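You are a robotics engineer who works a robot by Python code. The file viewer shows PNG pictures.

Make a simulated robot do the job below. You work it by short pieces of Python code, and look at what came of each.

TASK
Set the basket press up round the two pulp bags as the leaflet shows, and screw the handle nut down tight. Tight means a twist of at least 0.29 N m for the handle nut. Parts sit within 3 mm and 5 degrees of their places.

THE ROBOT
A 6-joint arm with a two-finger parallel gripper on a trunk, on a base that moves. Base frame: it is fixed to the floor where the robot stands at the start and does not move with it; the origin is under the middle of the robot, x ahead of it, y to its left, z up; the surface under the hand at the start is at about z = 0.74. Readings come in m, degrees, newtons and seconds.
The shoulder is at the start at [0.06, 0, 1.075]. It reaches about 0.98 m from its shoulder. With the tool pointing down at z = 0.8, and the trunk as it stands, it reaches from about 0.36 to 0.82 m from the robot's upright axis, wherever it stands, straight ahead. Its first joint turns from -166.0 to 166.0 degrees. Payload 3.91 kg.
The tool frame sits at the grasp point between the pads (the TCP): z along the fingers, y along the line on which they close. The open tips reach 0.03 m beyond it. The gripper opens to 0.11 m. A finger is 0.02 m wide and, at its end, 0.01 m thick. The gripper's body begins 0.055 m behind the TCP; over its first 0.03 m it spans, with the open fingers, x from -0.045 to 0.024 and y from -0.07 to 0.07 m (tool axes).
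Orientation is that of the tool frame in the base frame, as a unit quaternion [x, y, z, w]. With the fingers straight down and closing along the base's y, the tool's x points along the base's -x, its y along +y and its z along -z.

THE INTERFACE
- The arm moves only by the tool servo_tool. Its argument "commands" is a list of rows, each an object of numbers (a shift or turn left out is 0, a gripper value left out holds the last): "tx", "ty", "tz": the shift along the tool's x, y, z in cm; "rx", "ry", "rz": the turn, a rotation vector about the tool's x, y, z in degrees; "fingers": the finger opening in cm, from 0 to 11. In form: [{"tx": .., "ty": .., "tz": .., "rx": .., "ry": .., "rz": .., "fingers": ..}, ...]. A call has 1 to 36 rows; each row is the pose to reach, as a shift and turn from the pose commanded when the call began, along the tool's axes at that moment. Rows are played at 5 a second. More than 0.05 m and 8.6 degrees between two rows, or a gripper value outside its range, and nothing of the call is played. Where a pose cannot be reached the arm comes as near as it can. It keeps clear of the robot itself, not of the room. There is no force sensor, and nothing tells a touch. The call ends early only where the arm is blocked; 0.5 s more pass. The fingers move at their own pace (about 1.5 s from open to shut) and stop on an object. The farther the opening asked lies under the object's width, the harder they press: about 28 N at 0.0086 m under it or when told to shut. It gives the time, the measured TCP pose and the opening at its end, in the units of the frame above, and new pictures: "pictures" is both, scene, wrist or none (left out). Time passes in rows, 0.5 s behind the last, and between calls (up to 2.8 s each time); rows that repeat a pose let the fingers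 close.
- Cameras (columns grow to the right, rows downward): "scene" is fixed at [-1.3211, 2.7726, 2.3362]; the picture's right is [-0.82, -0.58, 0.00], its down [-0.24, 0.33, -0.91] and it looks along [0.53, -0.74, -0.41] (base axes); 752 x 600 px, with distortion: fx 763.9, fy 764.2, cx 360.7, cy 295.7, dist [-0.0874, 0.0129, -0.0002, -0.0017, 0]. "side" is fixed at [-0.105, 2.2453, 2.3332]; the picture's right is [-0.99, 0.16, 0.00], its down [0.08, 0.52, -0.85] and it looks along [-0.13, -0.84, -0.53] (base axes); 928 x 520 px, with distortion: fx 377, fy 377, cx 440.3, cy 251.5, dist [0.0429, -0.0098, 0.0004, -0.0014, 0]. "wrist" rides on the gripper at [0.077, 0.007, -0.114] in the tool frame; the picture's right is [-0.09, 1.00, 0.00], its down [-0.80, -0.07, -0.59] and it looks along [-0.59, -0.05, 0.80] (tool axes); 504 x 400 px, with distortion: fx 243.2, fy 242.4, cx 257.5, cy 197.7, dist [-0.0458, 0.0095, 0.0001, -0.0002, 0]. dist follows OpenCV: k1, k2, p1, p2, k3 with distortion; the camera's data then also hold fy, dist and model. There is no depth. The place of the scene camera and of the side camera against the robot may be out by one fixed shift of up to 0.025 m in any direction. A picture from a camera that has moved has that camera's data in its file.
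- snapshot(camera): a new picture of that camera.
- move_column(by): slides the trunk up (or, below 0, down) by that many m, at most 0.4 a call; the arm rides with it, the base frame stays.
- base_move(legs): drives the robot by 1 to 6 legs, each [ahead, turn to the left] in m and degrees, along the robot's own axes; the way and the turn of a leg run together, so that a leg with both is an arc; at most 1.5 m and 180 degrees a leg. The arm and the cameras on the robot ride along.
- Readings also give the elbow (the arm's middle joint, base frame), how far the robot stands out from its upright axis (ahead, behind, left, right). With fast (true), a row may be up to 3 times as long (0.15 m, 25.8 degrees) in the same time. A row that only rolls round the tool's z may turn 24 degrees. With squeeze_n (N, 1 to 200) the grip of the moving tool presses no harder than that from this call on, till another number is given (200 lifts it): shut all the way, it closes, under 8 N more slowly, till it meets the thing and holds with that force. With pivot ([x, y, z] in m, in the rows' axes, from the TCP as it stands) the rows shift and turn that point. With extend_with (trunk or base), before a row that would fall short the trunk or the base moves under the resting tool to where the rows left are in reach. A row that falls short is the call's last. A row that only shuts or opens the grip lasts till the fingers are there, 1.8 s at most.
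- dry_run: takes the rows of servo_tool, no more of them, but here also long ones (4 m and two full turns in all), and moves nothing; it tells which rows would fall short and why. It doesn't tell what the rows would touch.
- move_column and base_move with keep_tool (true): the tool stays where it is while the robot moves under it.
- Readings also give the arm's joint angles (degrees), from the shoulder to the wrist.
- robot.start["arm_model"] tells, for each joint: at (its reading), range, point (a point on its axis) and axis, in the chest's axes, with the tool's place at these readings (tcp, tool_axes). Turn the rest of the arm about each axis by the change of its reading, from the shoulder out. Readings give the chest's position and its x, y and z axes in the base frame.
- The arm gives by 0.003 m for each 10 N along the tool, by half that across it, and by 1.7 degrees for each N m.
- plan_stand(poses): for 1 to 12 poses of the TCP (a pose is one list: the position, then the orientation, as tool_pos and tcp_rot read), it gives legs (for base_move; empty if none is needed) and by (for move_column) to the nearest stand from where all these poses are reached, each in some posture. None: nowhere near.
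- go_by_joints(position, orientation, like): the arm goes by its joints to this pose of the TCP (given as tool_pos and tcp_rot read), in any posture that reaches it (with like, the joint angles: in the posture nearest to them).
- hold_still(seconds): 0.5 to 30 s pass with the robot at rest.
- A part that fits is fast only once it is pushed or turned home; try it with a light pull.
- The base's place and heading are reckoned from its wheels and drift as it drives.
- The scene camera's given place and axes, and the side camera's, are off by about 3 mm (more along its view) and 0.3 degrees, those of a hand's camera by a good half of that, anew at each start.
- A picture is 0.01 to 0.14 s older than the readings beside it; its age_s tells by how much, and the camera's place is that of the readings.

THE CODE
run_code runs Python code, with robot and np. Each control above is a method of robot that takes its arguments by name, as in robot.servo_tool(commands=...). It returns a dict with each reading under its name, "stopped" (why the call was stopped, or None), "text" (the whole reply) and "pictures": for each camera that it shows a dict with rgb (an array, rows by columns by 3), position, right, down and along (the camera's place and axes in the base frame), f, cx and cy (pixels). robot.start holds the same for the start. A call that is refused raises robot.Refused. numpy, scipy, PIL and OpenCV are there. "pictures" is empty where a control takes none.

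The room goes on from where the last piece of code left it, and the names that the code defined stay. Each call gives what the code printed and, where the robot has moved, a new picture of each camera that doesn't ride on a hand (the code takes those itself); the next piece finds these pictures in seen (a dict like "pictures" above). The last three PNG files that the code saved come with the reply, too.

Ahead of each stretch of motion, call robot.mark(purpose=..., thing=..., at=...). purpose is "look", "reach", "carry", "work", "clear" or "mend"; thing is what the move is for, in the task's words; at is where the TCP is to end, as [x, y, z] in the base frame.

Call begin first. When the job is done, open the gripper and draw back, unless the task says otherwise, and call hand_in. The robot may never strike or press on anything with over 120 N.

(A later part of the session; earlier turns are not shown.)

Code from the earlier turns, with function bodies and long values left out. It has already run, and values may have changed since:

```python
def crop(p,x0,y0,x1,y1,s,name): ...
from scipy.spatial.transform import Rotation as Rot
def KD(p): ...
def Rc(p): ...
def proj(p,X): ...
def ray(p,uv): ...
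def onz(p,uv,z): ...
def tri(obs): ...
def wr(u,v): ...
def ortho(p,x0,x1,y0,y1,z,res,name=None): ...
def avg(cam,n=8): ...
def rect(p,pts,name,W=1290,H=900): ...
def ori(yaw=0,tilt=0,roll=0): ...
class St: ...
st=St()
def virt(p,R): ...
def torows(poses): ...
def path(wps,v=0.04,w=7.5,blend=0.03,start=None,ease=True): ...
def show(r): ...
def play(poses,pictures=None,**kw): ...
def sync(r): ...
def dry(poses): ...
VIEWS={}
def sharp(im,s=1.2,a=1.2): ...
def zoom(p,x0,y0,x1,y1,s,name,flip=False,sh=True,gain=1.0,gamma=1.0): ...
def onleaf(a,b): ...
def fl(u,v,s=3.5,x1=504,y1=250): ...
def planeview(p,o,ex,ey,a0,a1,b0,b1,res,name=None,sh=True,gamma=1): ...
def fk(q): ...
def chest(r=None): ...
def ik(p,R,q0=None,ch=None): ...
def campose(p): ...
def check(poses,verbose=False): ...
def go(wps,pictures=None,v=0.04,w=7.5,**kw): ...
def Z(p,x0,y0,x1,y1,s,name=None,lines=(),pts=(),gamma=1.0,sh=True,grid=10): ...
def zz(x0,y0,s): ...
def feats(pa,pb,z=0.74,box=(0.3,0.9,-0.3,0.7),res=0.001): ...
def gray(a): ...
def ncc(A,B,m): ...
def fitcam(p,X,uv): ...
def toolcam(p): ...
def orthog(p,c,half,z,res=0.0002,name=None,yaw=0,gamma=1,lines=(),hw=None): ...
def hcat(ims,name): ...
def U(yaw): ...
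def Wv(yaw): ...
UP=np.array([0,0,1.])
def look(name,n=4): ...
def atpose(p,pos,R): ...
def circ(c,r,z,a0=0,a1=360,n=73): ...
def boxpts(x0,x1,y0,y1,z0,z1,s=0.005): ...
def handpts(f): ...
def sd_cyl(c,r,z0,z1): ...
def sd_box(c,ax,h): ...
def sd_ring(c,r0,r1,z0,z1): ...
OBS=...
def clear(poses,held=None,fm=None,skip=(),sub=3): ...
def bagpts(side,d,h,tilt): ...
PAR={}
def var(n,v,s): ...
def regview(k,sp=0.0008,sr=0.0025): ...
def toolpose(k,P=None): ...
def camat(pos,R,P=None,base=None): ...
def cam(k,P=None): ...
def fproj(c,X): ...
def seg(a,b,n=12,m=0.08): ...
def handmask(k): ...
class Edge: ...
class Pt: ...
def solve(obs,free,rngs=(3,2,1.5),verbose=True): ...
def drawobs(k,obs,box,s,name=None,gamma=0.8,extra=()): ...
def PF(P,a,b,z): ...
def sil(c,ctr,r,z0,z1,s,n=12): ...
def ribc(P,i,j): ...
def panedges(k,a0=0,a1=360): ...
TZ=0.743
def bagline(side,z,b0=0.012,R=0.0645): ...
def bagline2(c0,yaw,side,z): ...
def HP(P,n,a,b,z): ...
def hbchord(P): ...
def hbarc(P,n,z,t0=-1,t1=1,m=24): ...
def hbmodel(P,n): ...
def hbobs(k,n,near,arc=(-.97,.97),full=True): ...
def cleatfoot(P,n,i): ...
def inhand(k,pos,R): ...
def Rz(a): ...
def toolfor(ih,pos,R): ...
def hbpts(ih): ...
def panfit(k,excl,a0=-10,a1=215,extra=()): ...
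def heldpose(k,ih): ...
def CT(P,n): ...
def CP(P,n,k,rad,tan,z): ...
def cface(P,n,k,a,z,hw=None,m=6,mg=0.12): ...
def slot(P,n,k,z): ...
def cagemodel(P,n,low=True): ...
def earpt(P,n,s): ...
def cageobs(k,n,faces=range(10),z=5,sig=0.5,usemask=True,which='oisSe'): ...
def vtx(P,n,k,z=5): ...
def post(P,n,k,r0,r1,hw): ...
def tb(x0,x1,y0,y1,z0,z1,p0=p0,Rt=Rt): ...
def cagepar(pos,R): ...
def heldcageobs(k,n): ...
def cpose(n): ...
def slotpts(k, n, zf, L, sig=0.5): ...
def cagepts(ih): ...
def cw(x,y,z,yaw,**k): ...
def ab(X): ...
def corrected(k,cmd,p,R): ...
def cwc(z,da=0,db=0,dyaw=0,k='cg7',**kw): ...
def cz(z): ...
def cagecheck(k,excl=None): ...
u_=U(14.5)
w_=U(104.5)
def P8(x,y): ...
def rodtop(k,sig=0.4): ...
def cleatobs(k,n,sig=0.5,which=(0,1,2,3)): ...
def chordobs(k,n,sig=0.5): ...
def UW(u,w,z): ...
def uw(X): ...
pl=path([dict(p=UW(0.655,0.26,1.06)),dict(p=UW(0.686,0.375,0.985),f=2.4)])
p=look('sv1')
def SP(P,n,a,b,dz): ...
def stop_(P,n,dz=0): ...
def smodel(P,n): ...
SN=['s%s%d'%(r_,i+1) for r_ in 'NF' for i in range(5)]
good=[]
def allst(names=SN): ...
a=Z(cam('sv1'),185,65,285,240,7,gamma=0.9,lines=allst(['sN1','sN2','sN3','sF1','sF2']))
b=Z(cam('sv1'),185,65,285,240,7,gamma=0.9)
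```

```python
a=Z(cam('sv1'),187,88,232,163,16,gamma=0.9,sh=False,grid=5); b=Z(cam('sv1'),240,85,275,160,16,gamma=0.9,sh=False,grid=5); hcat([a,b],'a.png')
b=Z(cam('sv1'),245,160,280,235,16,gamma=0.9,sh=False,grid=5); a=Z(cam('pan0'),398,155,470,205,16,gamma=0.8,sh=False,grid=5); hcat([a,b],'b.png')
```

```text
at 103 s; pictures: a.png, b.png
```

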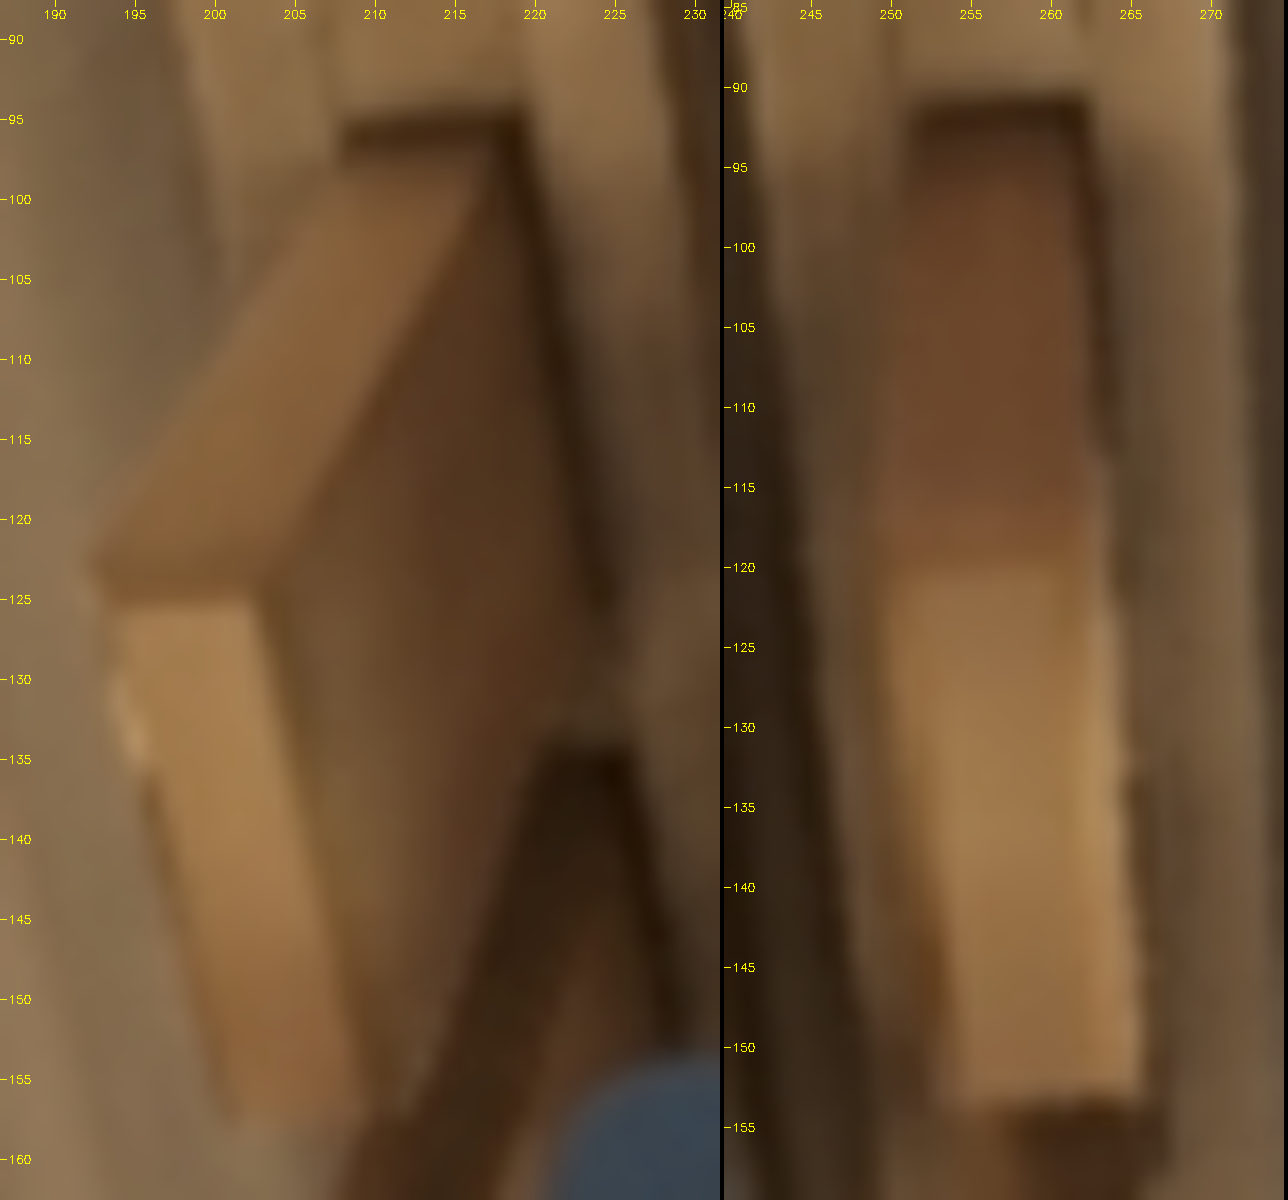

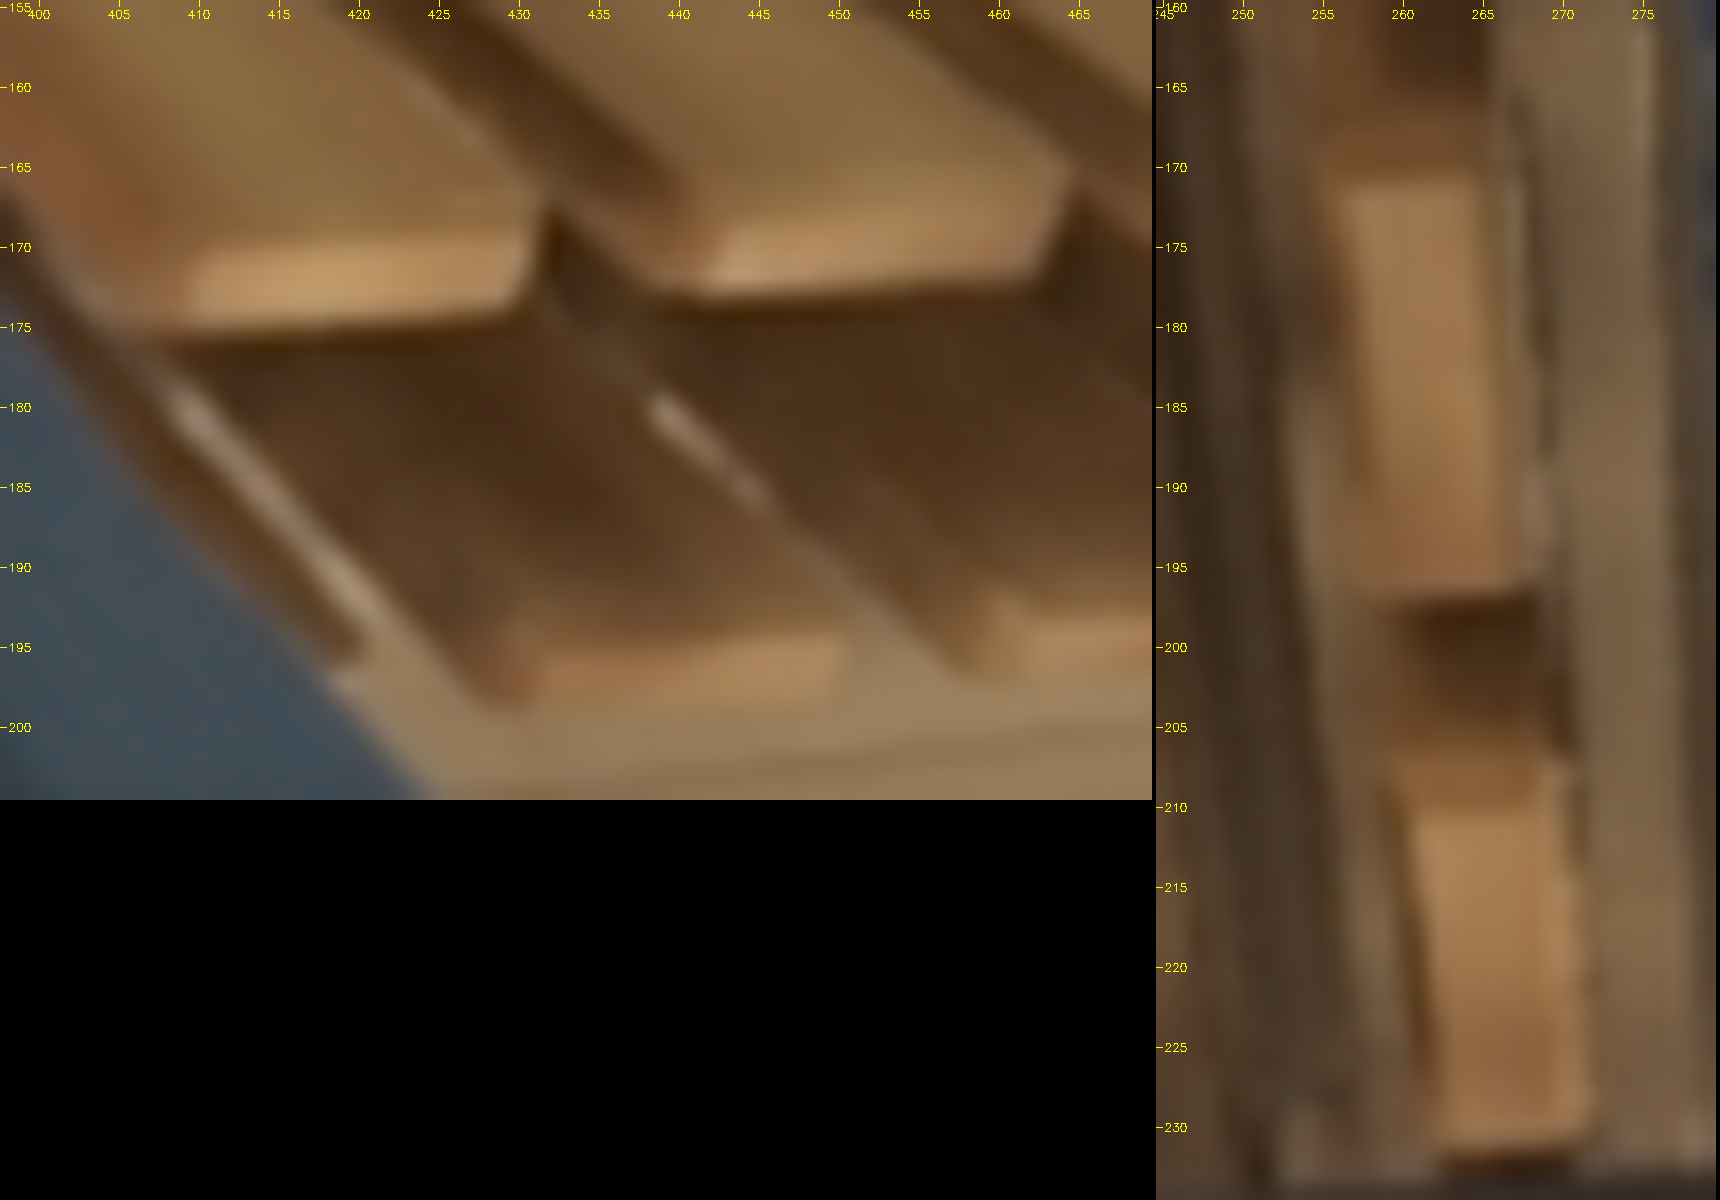

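```python
var('sd',[0.0175,0.006,0.884],[0.002,0.001,0.005]); var('sc',[0.002,0.003],[0.001,0.002])
def TF(P,n,i,j): return SP(P,n,i*(P['sd'][1]-P['sc'][0]),j*(P['sd'][0]-P['sc'][0]),0)
def FS(P,n,i,j,dz=None): return SP(P,n,i*P['sd'][1],j*P['sd'][0],P['sc'][1] if dz is None else dz)
def smodel(P,n):
    cs=((-1,-1),(1,-1),(1,1),(-1,1),(-1,-1))
    A=np.array([TF(P,n,*q) for q in cs]); B=np.array([FS(P,n,*q) for q in cs]); C=np.array([FS(P,n,*q,P['sd'][2]-P['rk'][0]) for q in cs])
    return [A,B[:2]]+[np.array([A[i],B[i],C[i]]) for i in range(2)]
so=[]
def addT(k,n,i,j,uv,s=0.4): so.append(Pt(k,lambda P,c:TF(P,n,i,j),uv,s,'%s T%d%d'%(n,i,j)))
def addF(k,n,i,j,uv,s=0.5): so.append(Pt(k,lambda P,c:FS(P,n,i,j),uv,s,'%s F%d%d'%(n,i,j)))
k='sv1'   # left in the picture is +u
for n,pts,full in (('sF1',[(193.6,125.2),(202.4,124.8),(209.3,157.0),(201.3,157.5)],[(192.0,122.3),(204.8,121.5)]),('sN1',[(251.3,120.3),(260.5,119.8),(263.2,152.3),(254.5,153.0)],[(249.0,117.0),(262.7,116.3)]),
                   ('sN2',[(256.3,171.3),(264.5,170.8),(266.5,196.3),(258.8,196.7)],[(254.6,167.3),(266.5,166.3)]),('sN3',[(260.5,210.8),(268.3,210.4),(269.3,231),(262.3,231.5)],[(258.6,206.8),(270.3,206.2)])):
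    for q,uv in zip(((1,-1),(-1,-1),(-1,1),(1,1)),pts): addT(k,n,*q,uv)
    for q,uv in zip(((1,-1),(-1,-1)),full): addF(k,n,*q,uv)
addT(k,'sF2',1,-1,(205.9,174.6),0.6); addT(k,'sF2',-1,-1,(213.8,174.0),0.6)
k='pan0'
for n,pts in (('sN1',[(411.0,170.4),(409.3,174.9),(429.3,173.6),(430.8,169.2)]),('sN2',[(443.4,168.5),(441.3,173.0),(461.5,171.7),(463.6,167.2)]),('sF2',[(432.6,195.3),(430.7,199.0),(449.0,197.8),(450.5,194.0)])):
    for q,uv in zip(((-1,-1),(1,-1),(1,1),(-1,1)),pts): addT(k,n,*q,uv,0.5)
k='cg7'
def P8b(x,y): return (400+(x-836+.5)/8-.5,115+(y+.5)/8-.5)
addT(k,'sN1',-1,-1,P8b(1535,503),0.6); addT(k,'sN1',1,-1,P8b(1511,545),0.6)
for q,uv in zip(((-1,-1),(1,-1),(1,1),(-1,1)),((1386,766),(1368,802),(1530,783),(1553,746))): addT(k,'sF1',*q,P8b(*uv),0.6)
solve(so,['sd','sc','sN1','sN2','sN3','sF1','sF2','v_sv1'],rngs=(0,),verbose=2)
a=drawobs('sv1',so,(185,85,285,240),8,extra=allst(['sN1','sN2','sN3','sF1','sF2'])); b=drawobs('pan0',so,(370,120,504,230),8,extra=allst(['sN1','sN2','sN3','sF1','sF2'])); hcat([a,b],'a.png')
```

```text
sd [0.0177 0.006  0.8887] +- [0.0002 0.0002 0.0006]
sc [0.0019 0.0044] +- [0.0002 0.0005]
sN1 [ 0.6885  0.3838 -0.1163 -0.0019 -0.0138] +- [0.0004 0.0006 0.4715 0.2995 0.2996]
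sN2 [ 0.6886  0.435  -0.2145  0.0124  0.0058] +- [0.0004 0.0007 0.5176 0.2996 0.2997]
sN3 [ 0.6884  0.4865 -0.6422  0.0062  0.0118] +- [0.0005 0.0009 0.6165 0.2998 0.2999]
sF1 [ 0.7402  0.3839 -0.1726 -0.0029 -0.0167] +- [0.0005 0.0006 0.512  0.2996 0.2996]
sF2 [ 0.7396  0.4349 -0.0427  0.      0.    ] +- [0.0006 0.0007 0.8112 0.3    0.3   ]
v_sv1 [ 0.0002 -0.0007 -0.0006 -0.002  -0.001   0.0006] +- [0.0004 0.0005 0.0006 0.0024 0.0024 0.0023]
   sv1 sF1 T1-1 2 mean 0.17 rms 0.42
   sv1 sF1 T-1-1 2 mean 0.08 rms 0.12
   sv1 sF1 T-11 2 mean -0.05 rms 0.12
   sv1 sF1 T11 2 mean -0.15 rms 0.20
   sv1 sF1 F1-1 2 mean -0.14 rms 0.14
   sv1 sF1 F-1-1 2 mean -0.17 rms 0.38
   sv1 sN1 T1-1 2 mean 0.15 rms 0.18
   sv1 sN1 T-1-1 2 mean 0.07 rms 0.11
   sv1 sN1 T-11 2 mean 0.11 rms 0.16
   sv1 sN1 T11 2 mean 0.14 rms 0.14
   sv1 sN1 F1-1 2 mean 0.02 rms 0.08
   sv1 sN1 F-1-1 2 mean -0.27 rms 0.34
   sv1 sN2 T1-1 2 mean -0.05 rms 0.16
   sv1 sN2 T-1-1 2 mean -0.10 rms 0.20
   sv1 sN2 T-11 2 mean -0.13 rms 0.18
   sv1 sN2 T11 2 mean -0.04 rms 0.14
   sv1 sN2 F1-1 2 mean -0.09 rms 0.18
   sv1 sN2 F-1-1 2 mean 0.01 rms 0.22
   sv1 sN3 T1-1 2 mean 0.14 rms 0.17
   sv1 sN3 T-1-1 2 mean -0.12 rms 0.20
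   sv1 sN3 T-11 2 mean -0.13 rms 0.19
   sv1 sN3 T11 2 mean -0.11 rms 0.33
   sv1 sN3 F1-1 2 mean 0.32 rms 0.32
   sv1 sN3 F-1-1 2 mean -0.21 rms 0.60
   sv1 sF2 T1-1 2 mean 0.06 rms 0.08
   sv1 sF2 T-1-1 2 mean 0.10 rms 0.10
   pan0 sN1 T-1-1 2 mean -0.11 rms 0.29
   pan0 sN1 T1-1 2 mean -0.03 rms 0.20
   pan0 sN1 T11 2 mean 0.09 rms 0.19
   pan0 sN1 T-11 2 mean 0.18 rms 0.19
   pan0 sN2 T-1-1 2 mean 0.22 rms 0.25
   pan0 sN2 T1-1 2 mean 0.30 rms 0.35
   pan0 sN2 T11 2 mean 0.27 rms 0.27
   pan0 sN2 T-11 2 mean 0.31 rms 0.33
   pan0 sF2 T-1-1 2 mean -0.29 rms 0.34
   pan0 sF2 T1-1 2 mean -0.10 rms 0.19
   pan0 sF2 T11 2 mean 0.07 rms 0.09
   pan0 sF2 T-11 2 mean 0.24 rms 0.32
   cg7 sN1 T-1-1 2 mean -0.14 rms 0.15
   cg7 sN1 T1-1 2 mean -0.06 rms 0.19
   cg7 sF1 T-1-1 2 mean -0.15 rms 0.39
   cg7 sF1 T1-1 2 mean -0.29 rms 0.32
   cg7 sF1 T11 2 mean -0.24 rms 0.34
   cg7 sF1 T-11 2 mean -0.21 rms 0.31
at 103 s; pictures: a.png
```

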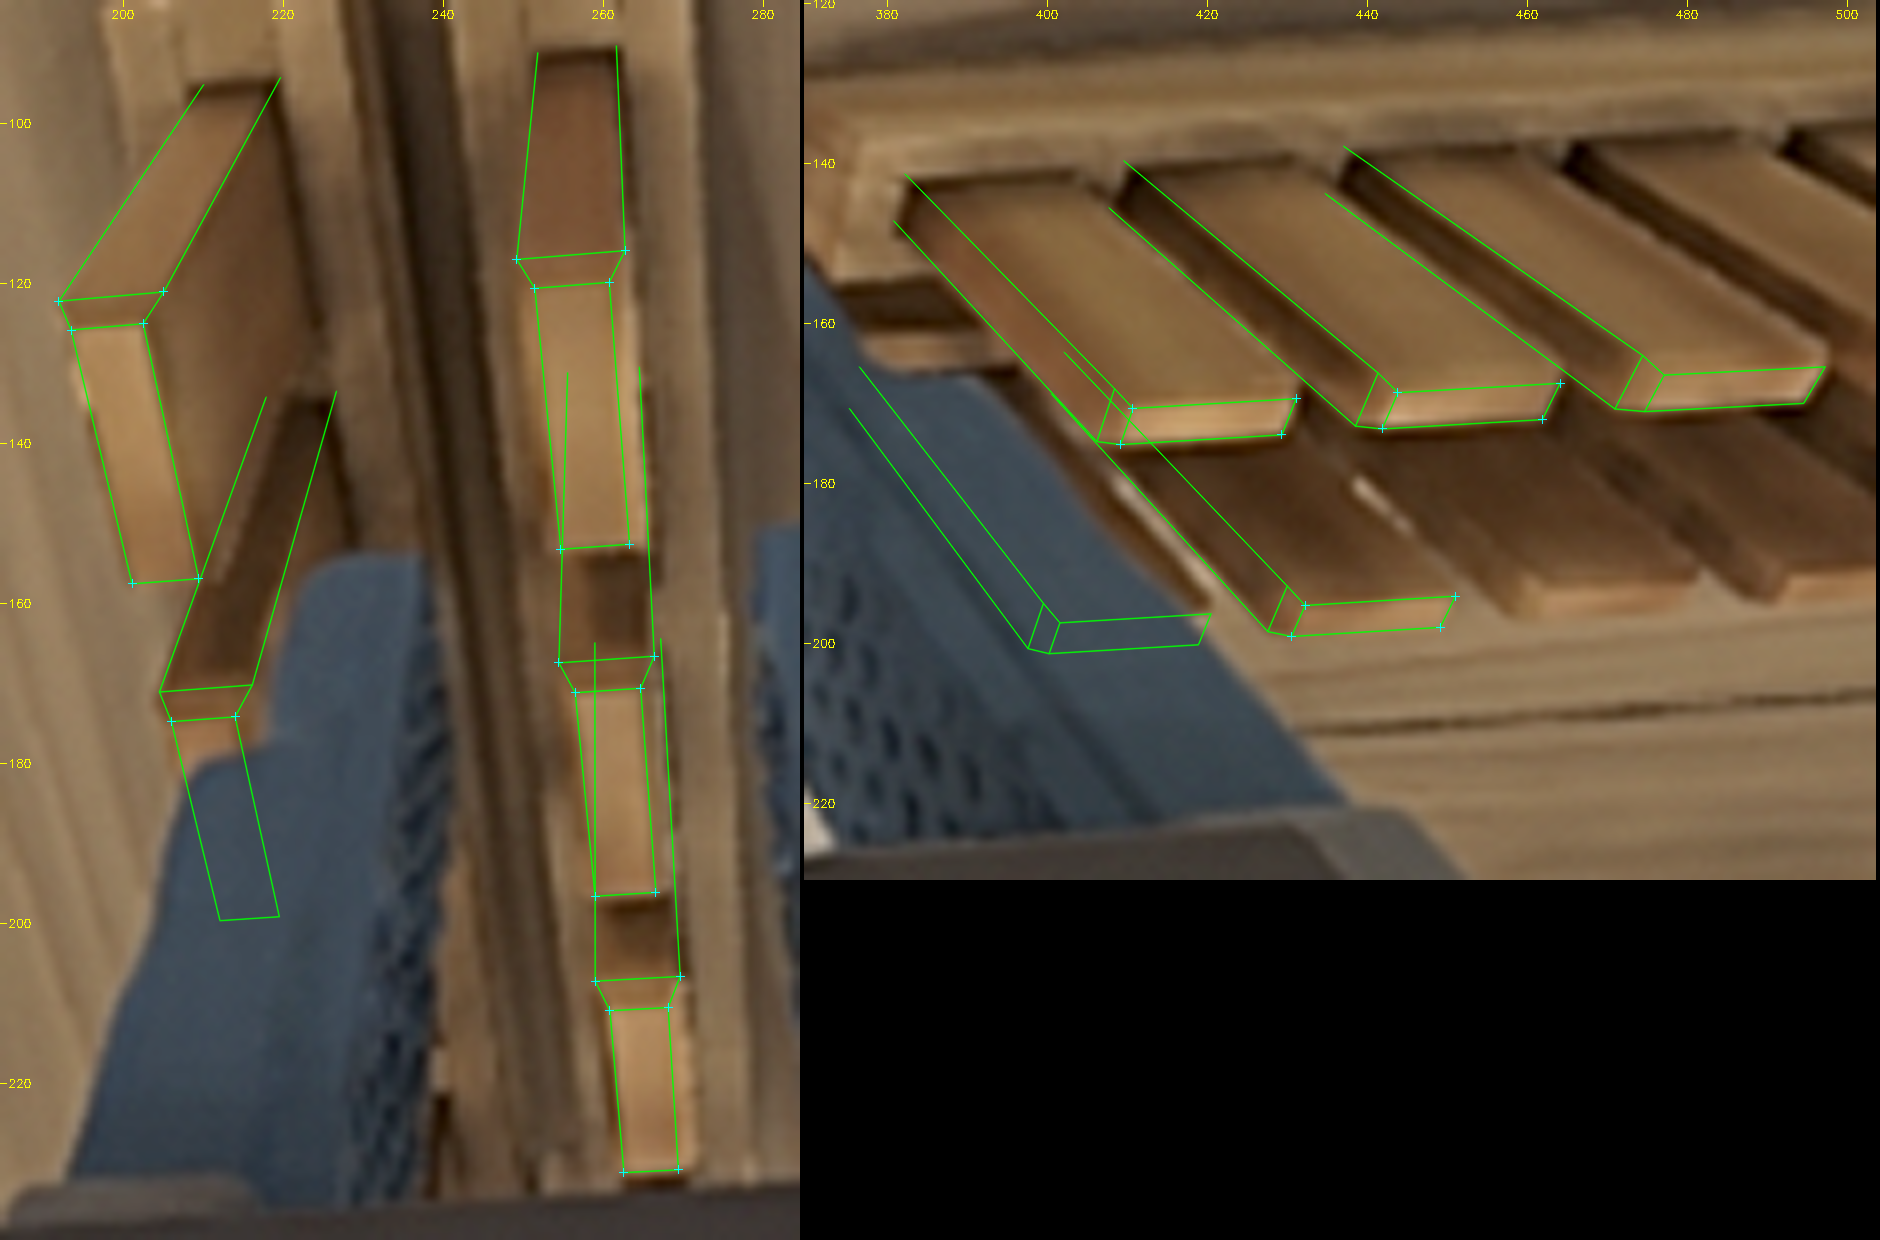

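```python
k='sv1'
print('true-cmd',((toolpose(k)[0]-st.p)*1000).round(1),(toolpose(k)[1]*st.R.inv()).as_rotvec(degrees=True).round(2))
cT=cam('T:sv1')
def onplane(c,uv,n,d):
    r=ray(c,uv); r=np.ravel(r); n=np.array(n,float); t=(d-c['position']@n)/(r@n); return c['position']+t*r
L=[np.array([[0.025,s*0.058,-0.055],[0.025,s*0.058,-0.10]]) for s in(1,-1)]+[np.array([[0.025,-0.058,z],[0.025,0.058,z]]) for z in(-0.055,-0.07,-0.085,-0.10)]
Z(cT,0,200,504,400,3.6,'a.png',lines=L,grid=20)
c=cam('cg12'); 
Z(cam('sv0'),345,30,378,85,20,'b.png',lines=[slot(PAR,'cF',2,PAR['cg'][5])],gamma=0.6,grid=5,sh=False)
Z(cam('cg12'),230,0,504,200,6,'c.png',gamma=0.55,grid=10,lines=cagemodel(PAR,'cF',low=False))
```

```text
true-cmd [ 0.2 -0.8 -0.8] [-0.25 -0.19  0.06]
at 103 s; pictures: a.png, b.png, c.png
```

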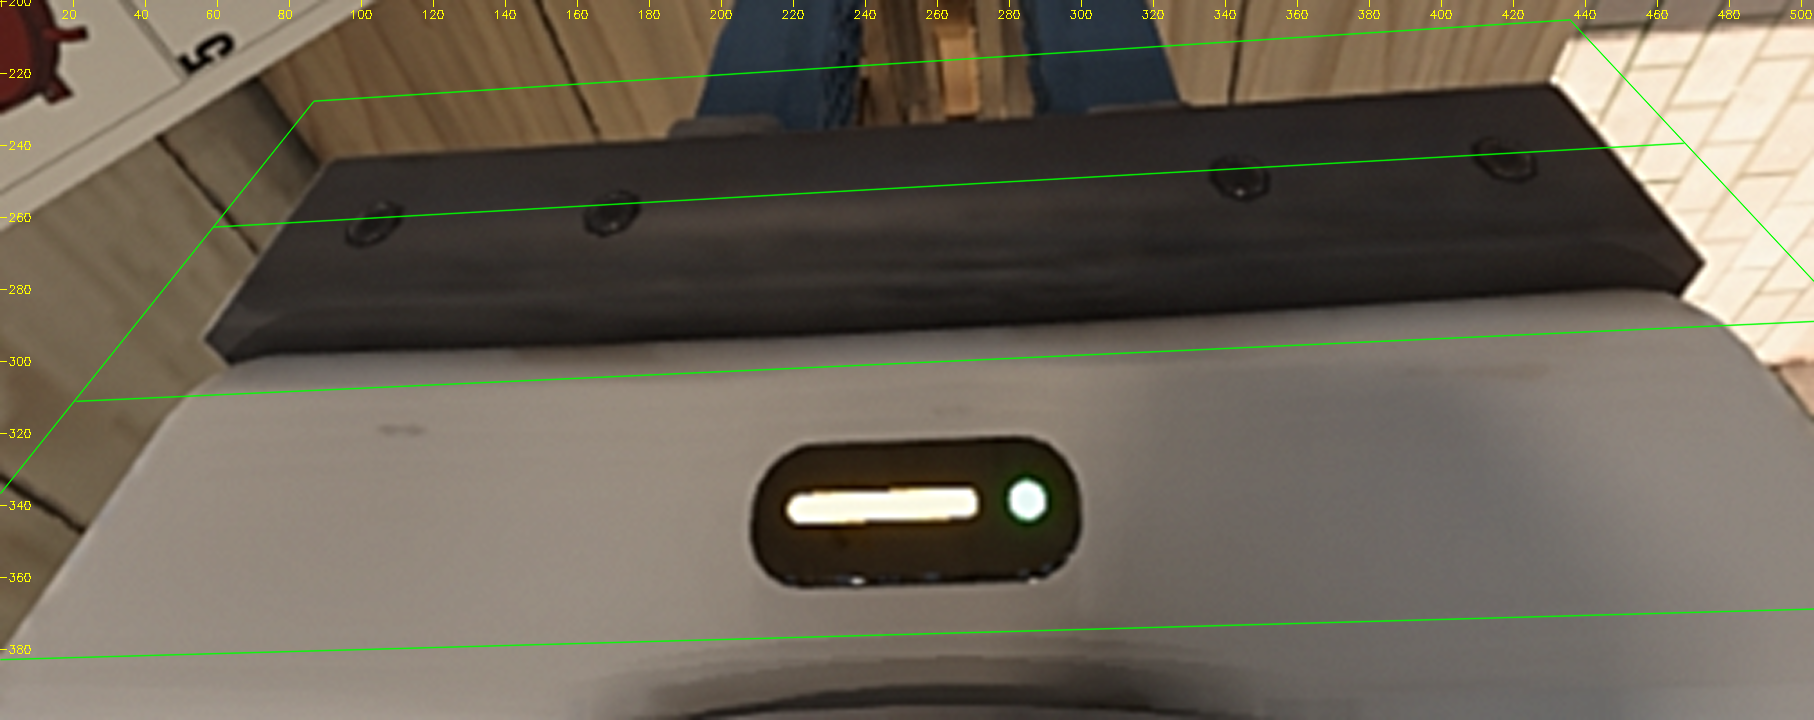

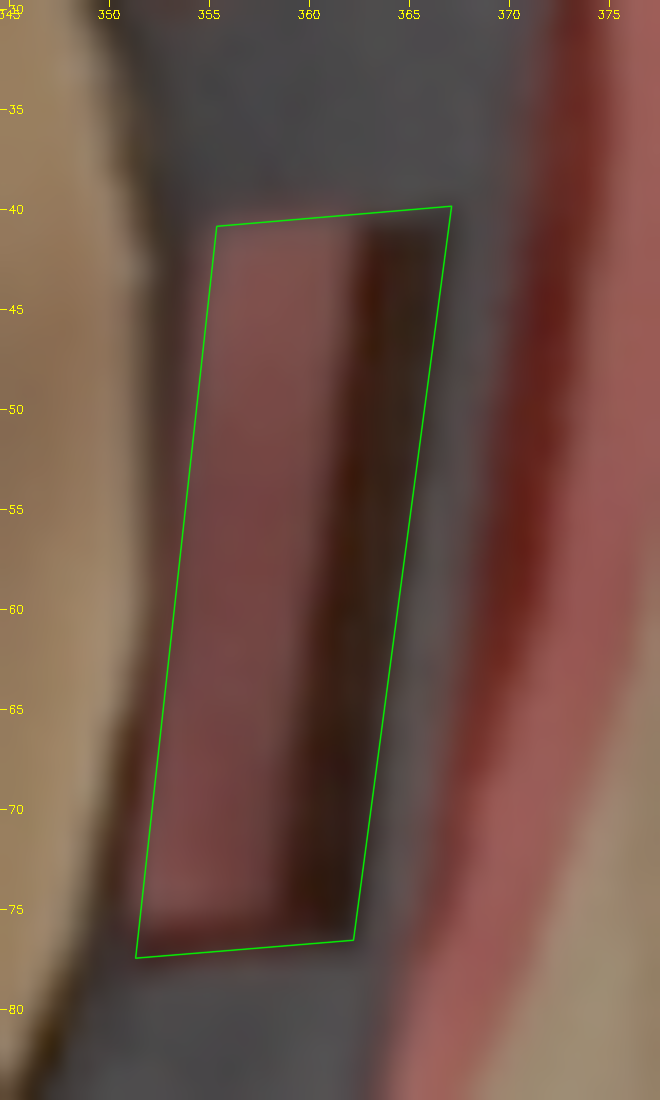

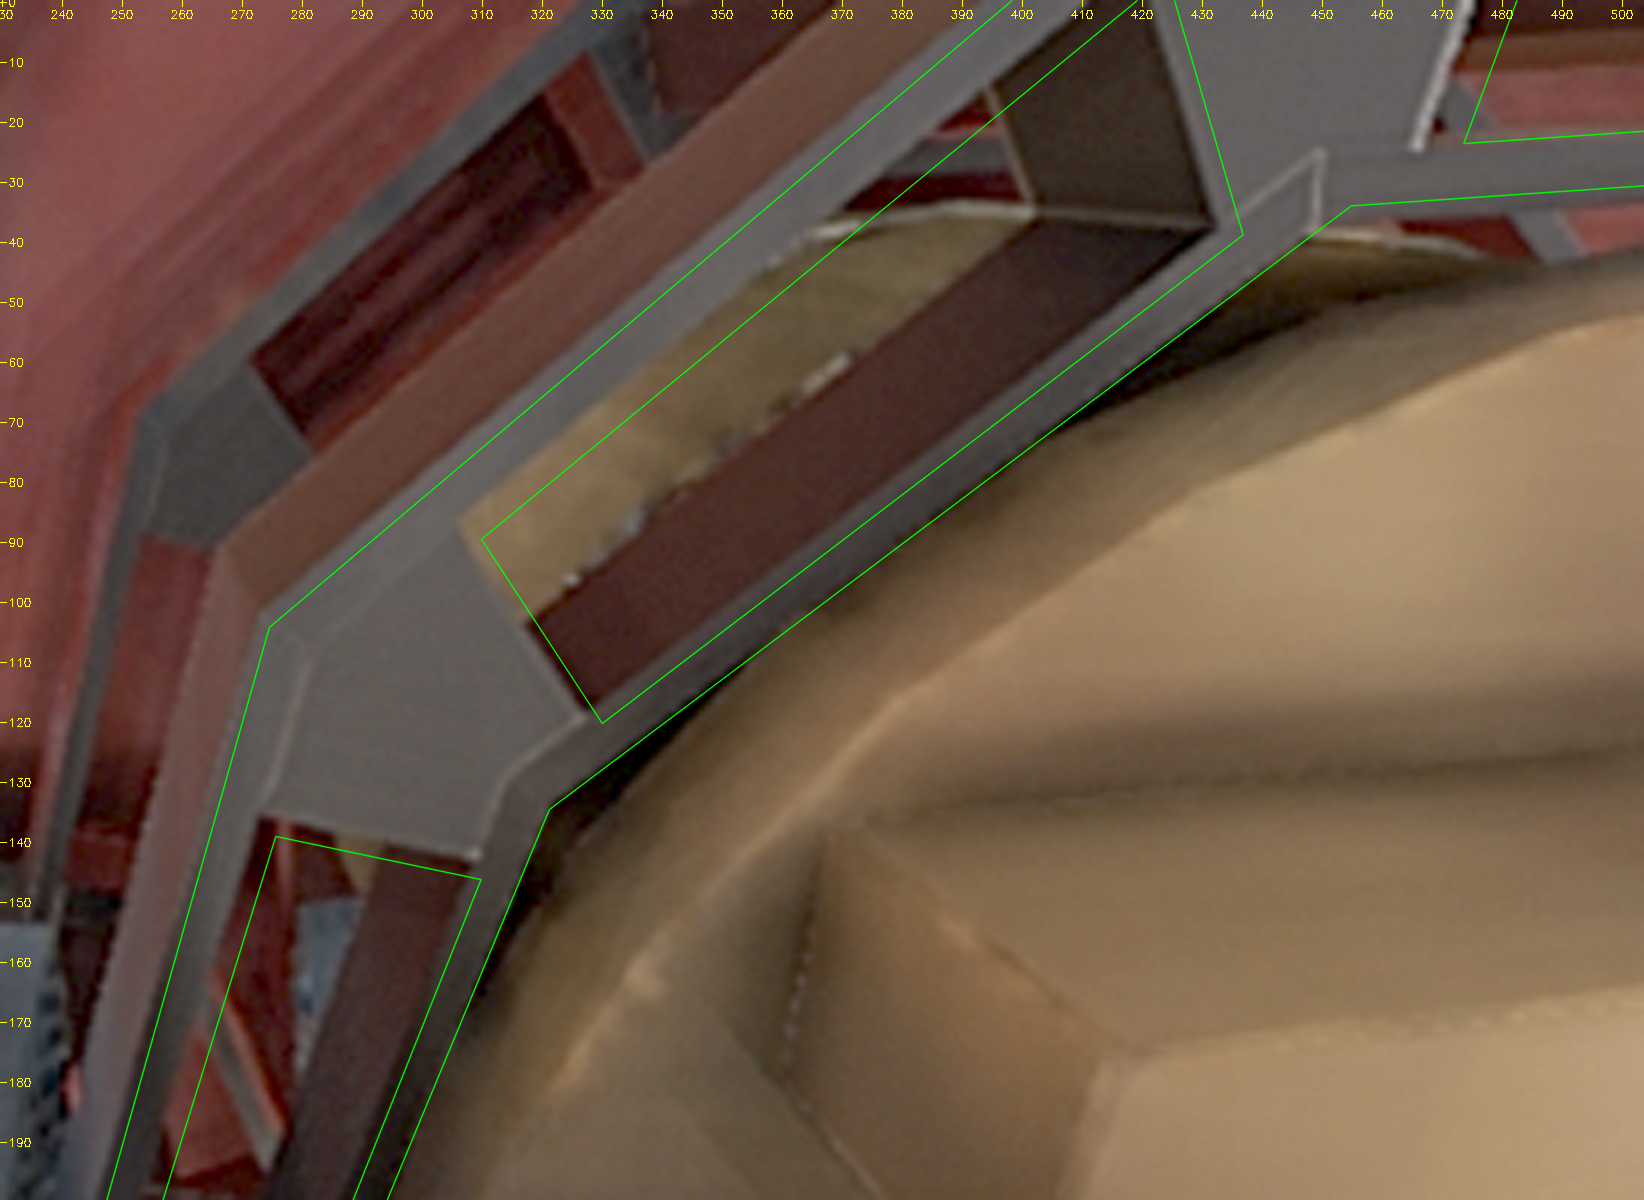

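```python
PAR['cg'][1]=0.0857; PAR['cg'][2]=0.0728; PAR['cg'][4]=0.01825
for r_,u0 in(('N',0.6885),('F',0.7400)):
    for i in range(5): var('s%s%d'%(r_,i+1),[u0,0.3838+0.0513*i,0,0,0],[0.001,0.001,0.5,0.3,0.3])
STOP=0.8887; GD=0.002   # TCP above the stave's top
inrack=list(SN); placed={}
def setobs():
    for k in [k for k in OBS if k.startswith('stv') or k=='staves']: del OBS[k]
    for n in inrack: OBS['stv'+n]=sd_box(UW(PAR[n][0],PAR[n][1],0.819),[u_,w_,UP],[0.006,0.0177,0.07])
    for f in placed:
        d=PAR['cF'][2]+18+36*f; OBS['stv%d'%f]=sd_box(CP(PAR,'cF',f,0.07925,0,0.07),[U(d),Wv(d),UP],[0.006,0.0177,0.07])
    OBS['rack']=sd_box(UW(0.7143,0.4864,0.764),[u_,w_,UP],[0.045,0.14,0.021])
setobs()
print(uw(CP(PAR,'cF',7,0.07925,0,0)),ab(CP(PAR,'cF',0,0.07925,0,0)))
# steady offset seen at the rack: true - commanded
ERR_R=np.array([0.0002,-0.0008,-0.0008]); EROT_R=Rot.from_rotvec([-0.25,-0.19,0.05],degrees=True)
def rackcmd(n,off,z): return UW(PAR[n][0],PAR[n][1]+off,z)-ERR_R, EROT_R.inv()*ori(104.5)
pg,Rg=rackcmd('sN1',0,STOP+GD)
pl=path([dict(p=pg+0.045*UP,R=Rg),dict(p=pg,v=0.025)])
check(pl); clear(pl)
robot.mark(purpose='reach',thing='stave',at=[float(x) for x in pg])
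play(pl)
p=look('sv2'); p['open']=st.last['opening']; regview('sv2')
Z(cam('sv2'),160,60,340,250,6,'a.png',gamma=0.9,lines=allst(['sN1','sF1']))
```

```text
[674.6 156.9 784. ] [ 74.4  24.8 784.1]
rows 5 margin 55.6 max joint step 2.8 end [-56.  52.   0.  76.   0.  52. -48.]
clear: fing/stvsN1 5.9@3, fing/stvsF1 20.8@4, fing/stvsN2 23.4@3, fing/stvsF2 30.9@4
t 105.0 pos [0.5702, 0.5432, 0.8929] err mm [-0.1 -1.6  1.4] deg [-0.02 -0.08  0.09] open 0.0244 j [-56.3, 51.4, 0.0, 76.6, 0.2, 51.8, -48.3] stopped None
sv2 cam-cmd mm [-0.1 -1.3  1.6] deg [-0.07 -0.16 -0.04]
at 105 s; pictures: scene, side, a.png
```

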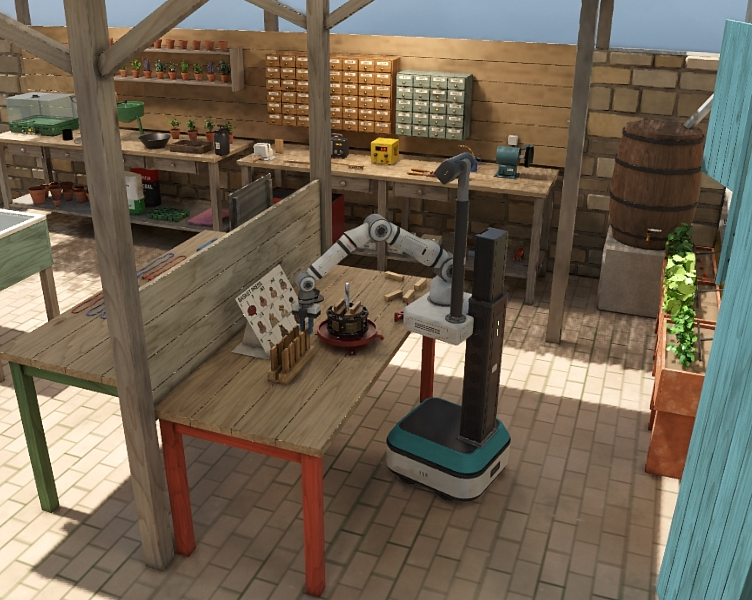

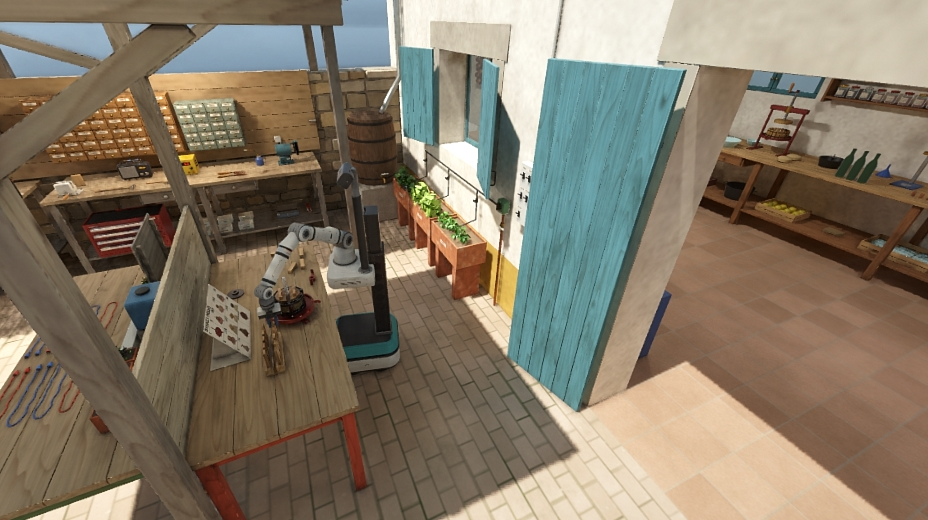

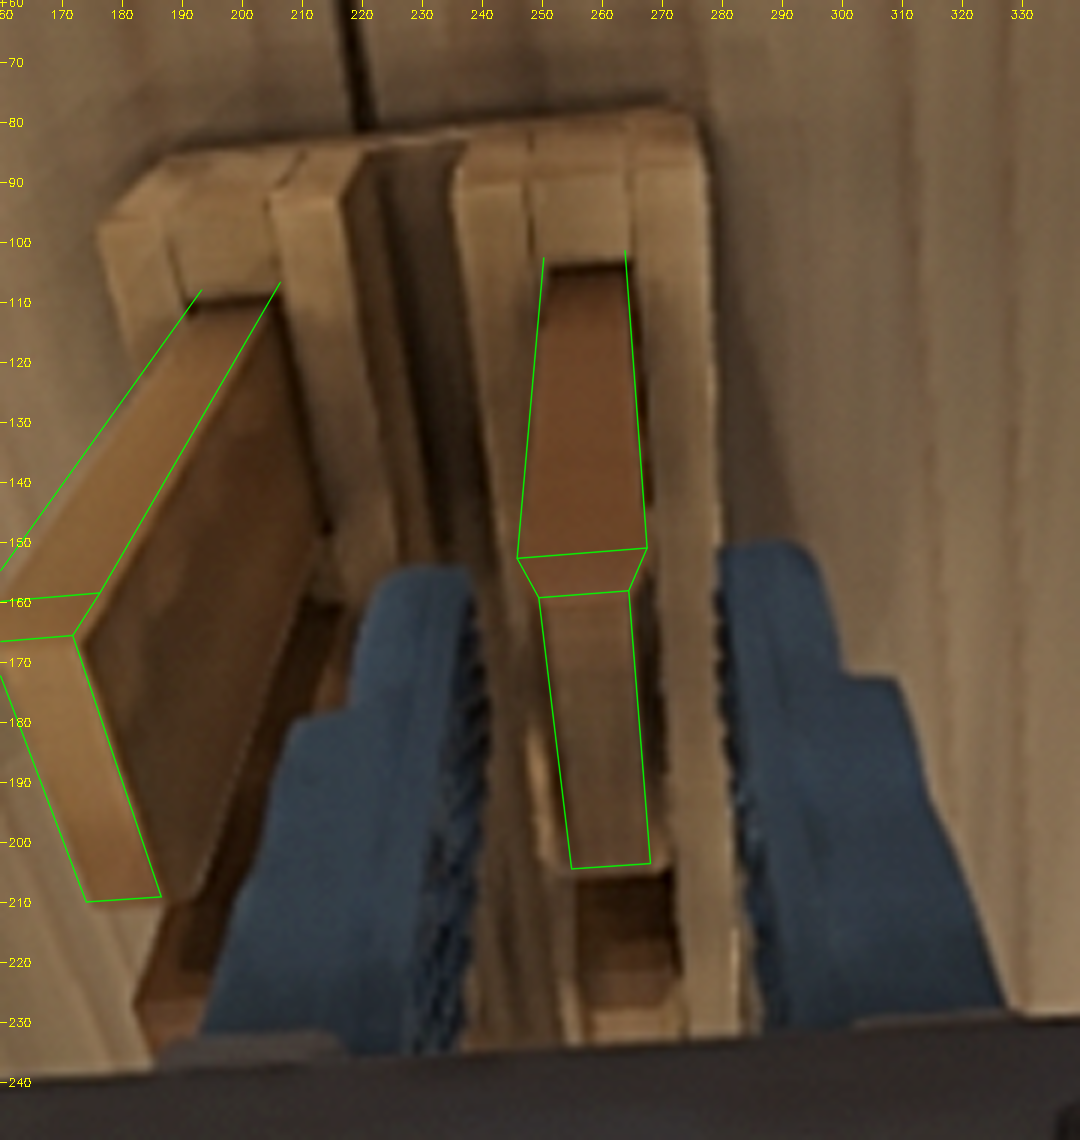

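```python
var('rb',[0.7143,0.352,0.043,0.006,0.787,0.0175],[0.002,0.004,0.003,0.004,0.006,0.002]) # u centre, near end w, half width, base thickness, top z, half width of one rack
def RB(P,i,z): return UW(P['rb'][0]+i*P['rb'][2],P['rb'][1],z)
def RI(P,i,z): return UW(P['rb'][0]+i*(P['rb'][2]-2*P['rb'][5]),P['rb'][1],z)
def rmodel(P):
    zb=TZ+P['rb'][3]; zt=P['rb'][4]
    A=np.array([RB(P,-1,TZ),RB(P,-1,zt),RI(P,-1,zt),RI(P,-1,zb),RI(P,1,zb),RI(P,1,zt),RB(P,1,zt),RB(P,1,TZ),RB(P,-1,TZ)])
    return [A]+[np.array([x,x+w_*0.03]) for x in A[:8]]
a=Z(cam('cg7'),392,120,450,180,16,gamma=0.7,grid=5,sh=True); b=Z(cam('cg7'),392,120,450,180,16,gamma=0.7,grid=5,lines=rmodel(PAR)); hcat([a,b],'a.png')
Z(cam('sv2'),170,70,285,115,16,'b.png',gamma=0.8,grid=5,lines=rmodel(PAR))
a=Z(cam('pan0'),350,115,410,175,16,gamma=0.7,grid=5); b=Z(cam('pan0'),350,115,410,175,16,gamma=0.7,grid=5,lines=rmodel(PAR)); hcat([a,b],'c.png')
```

```text
at 105 s; pictures: a.png, b.png, c.png
```

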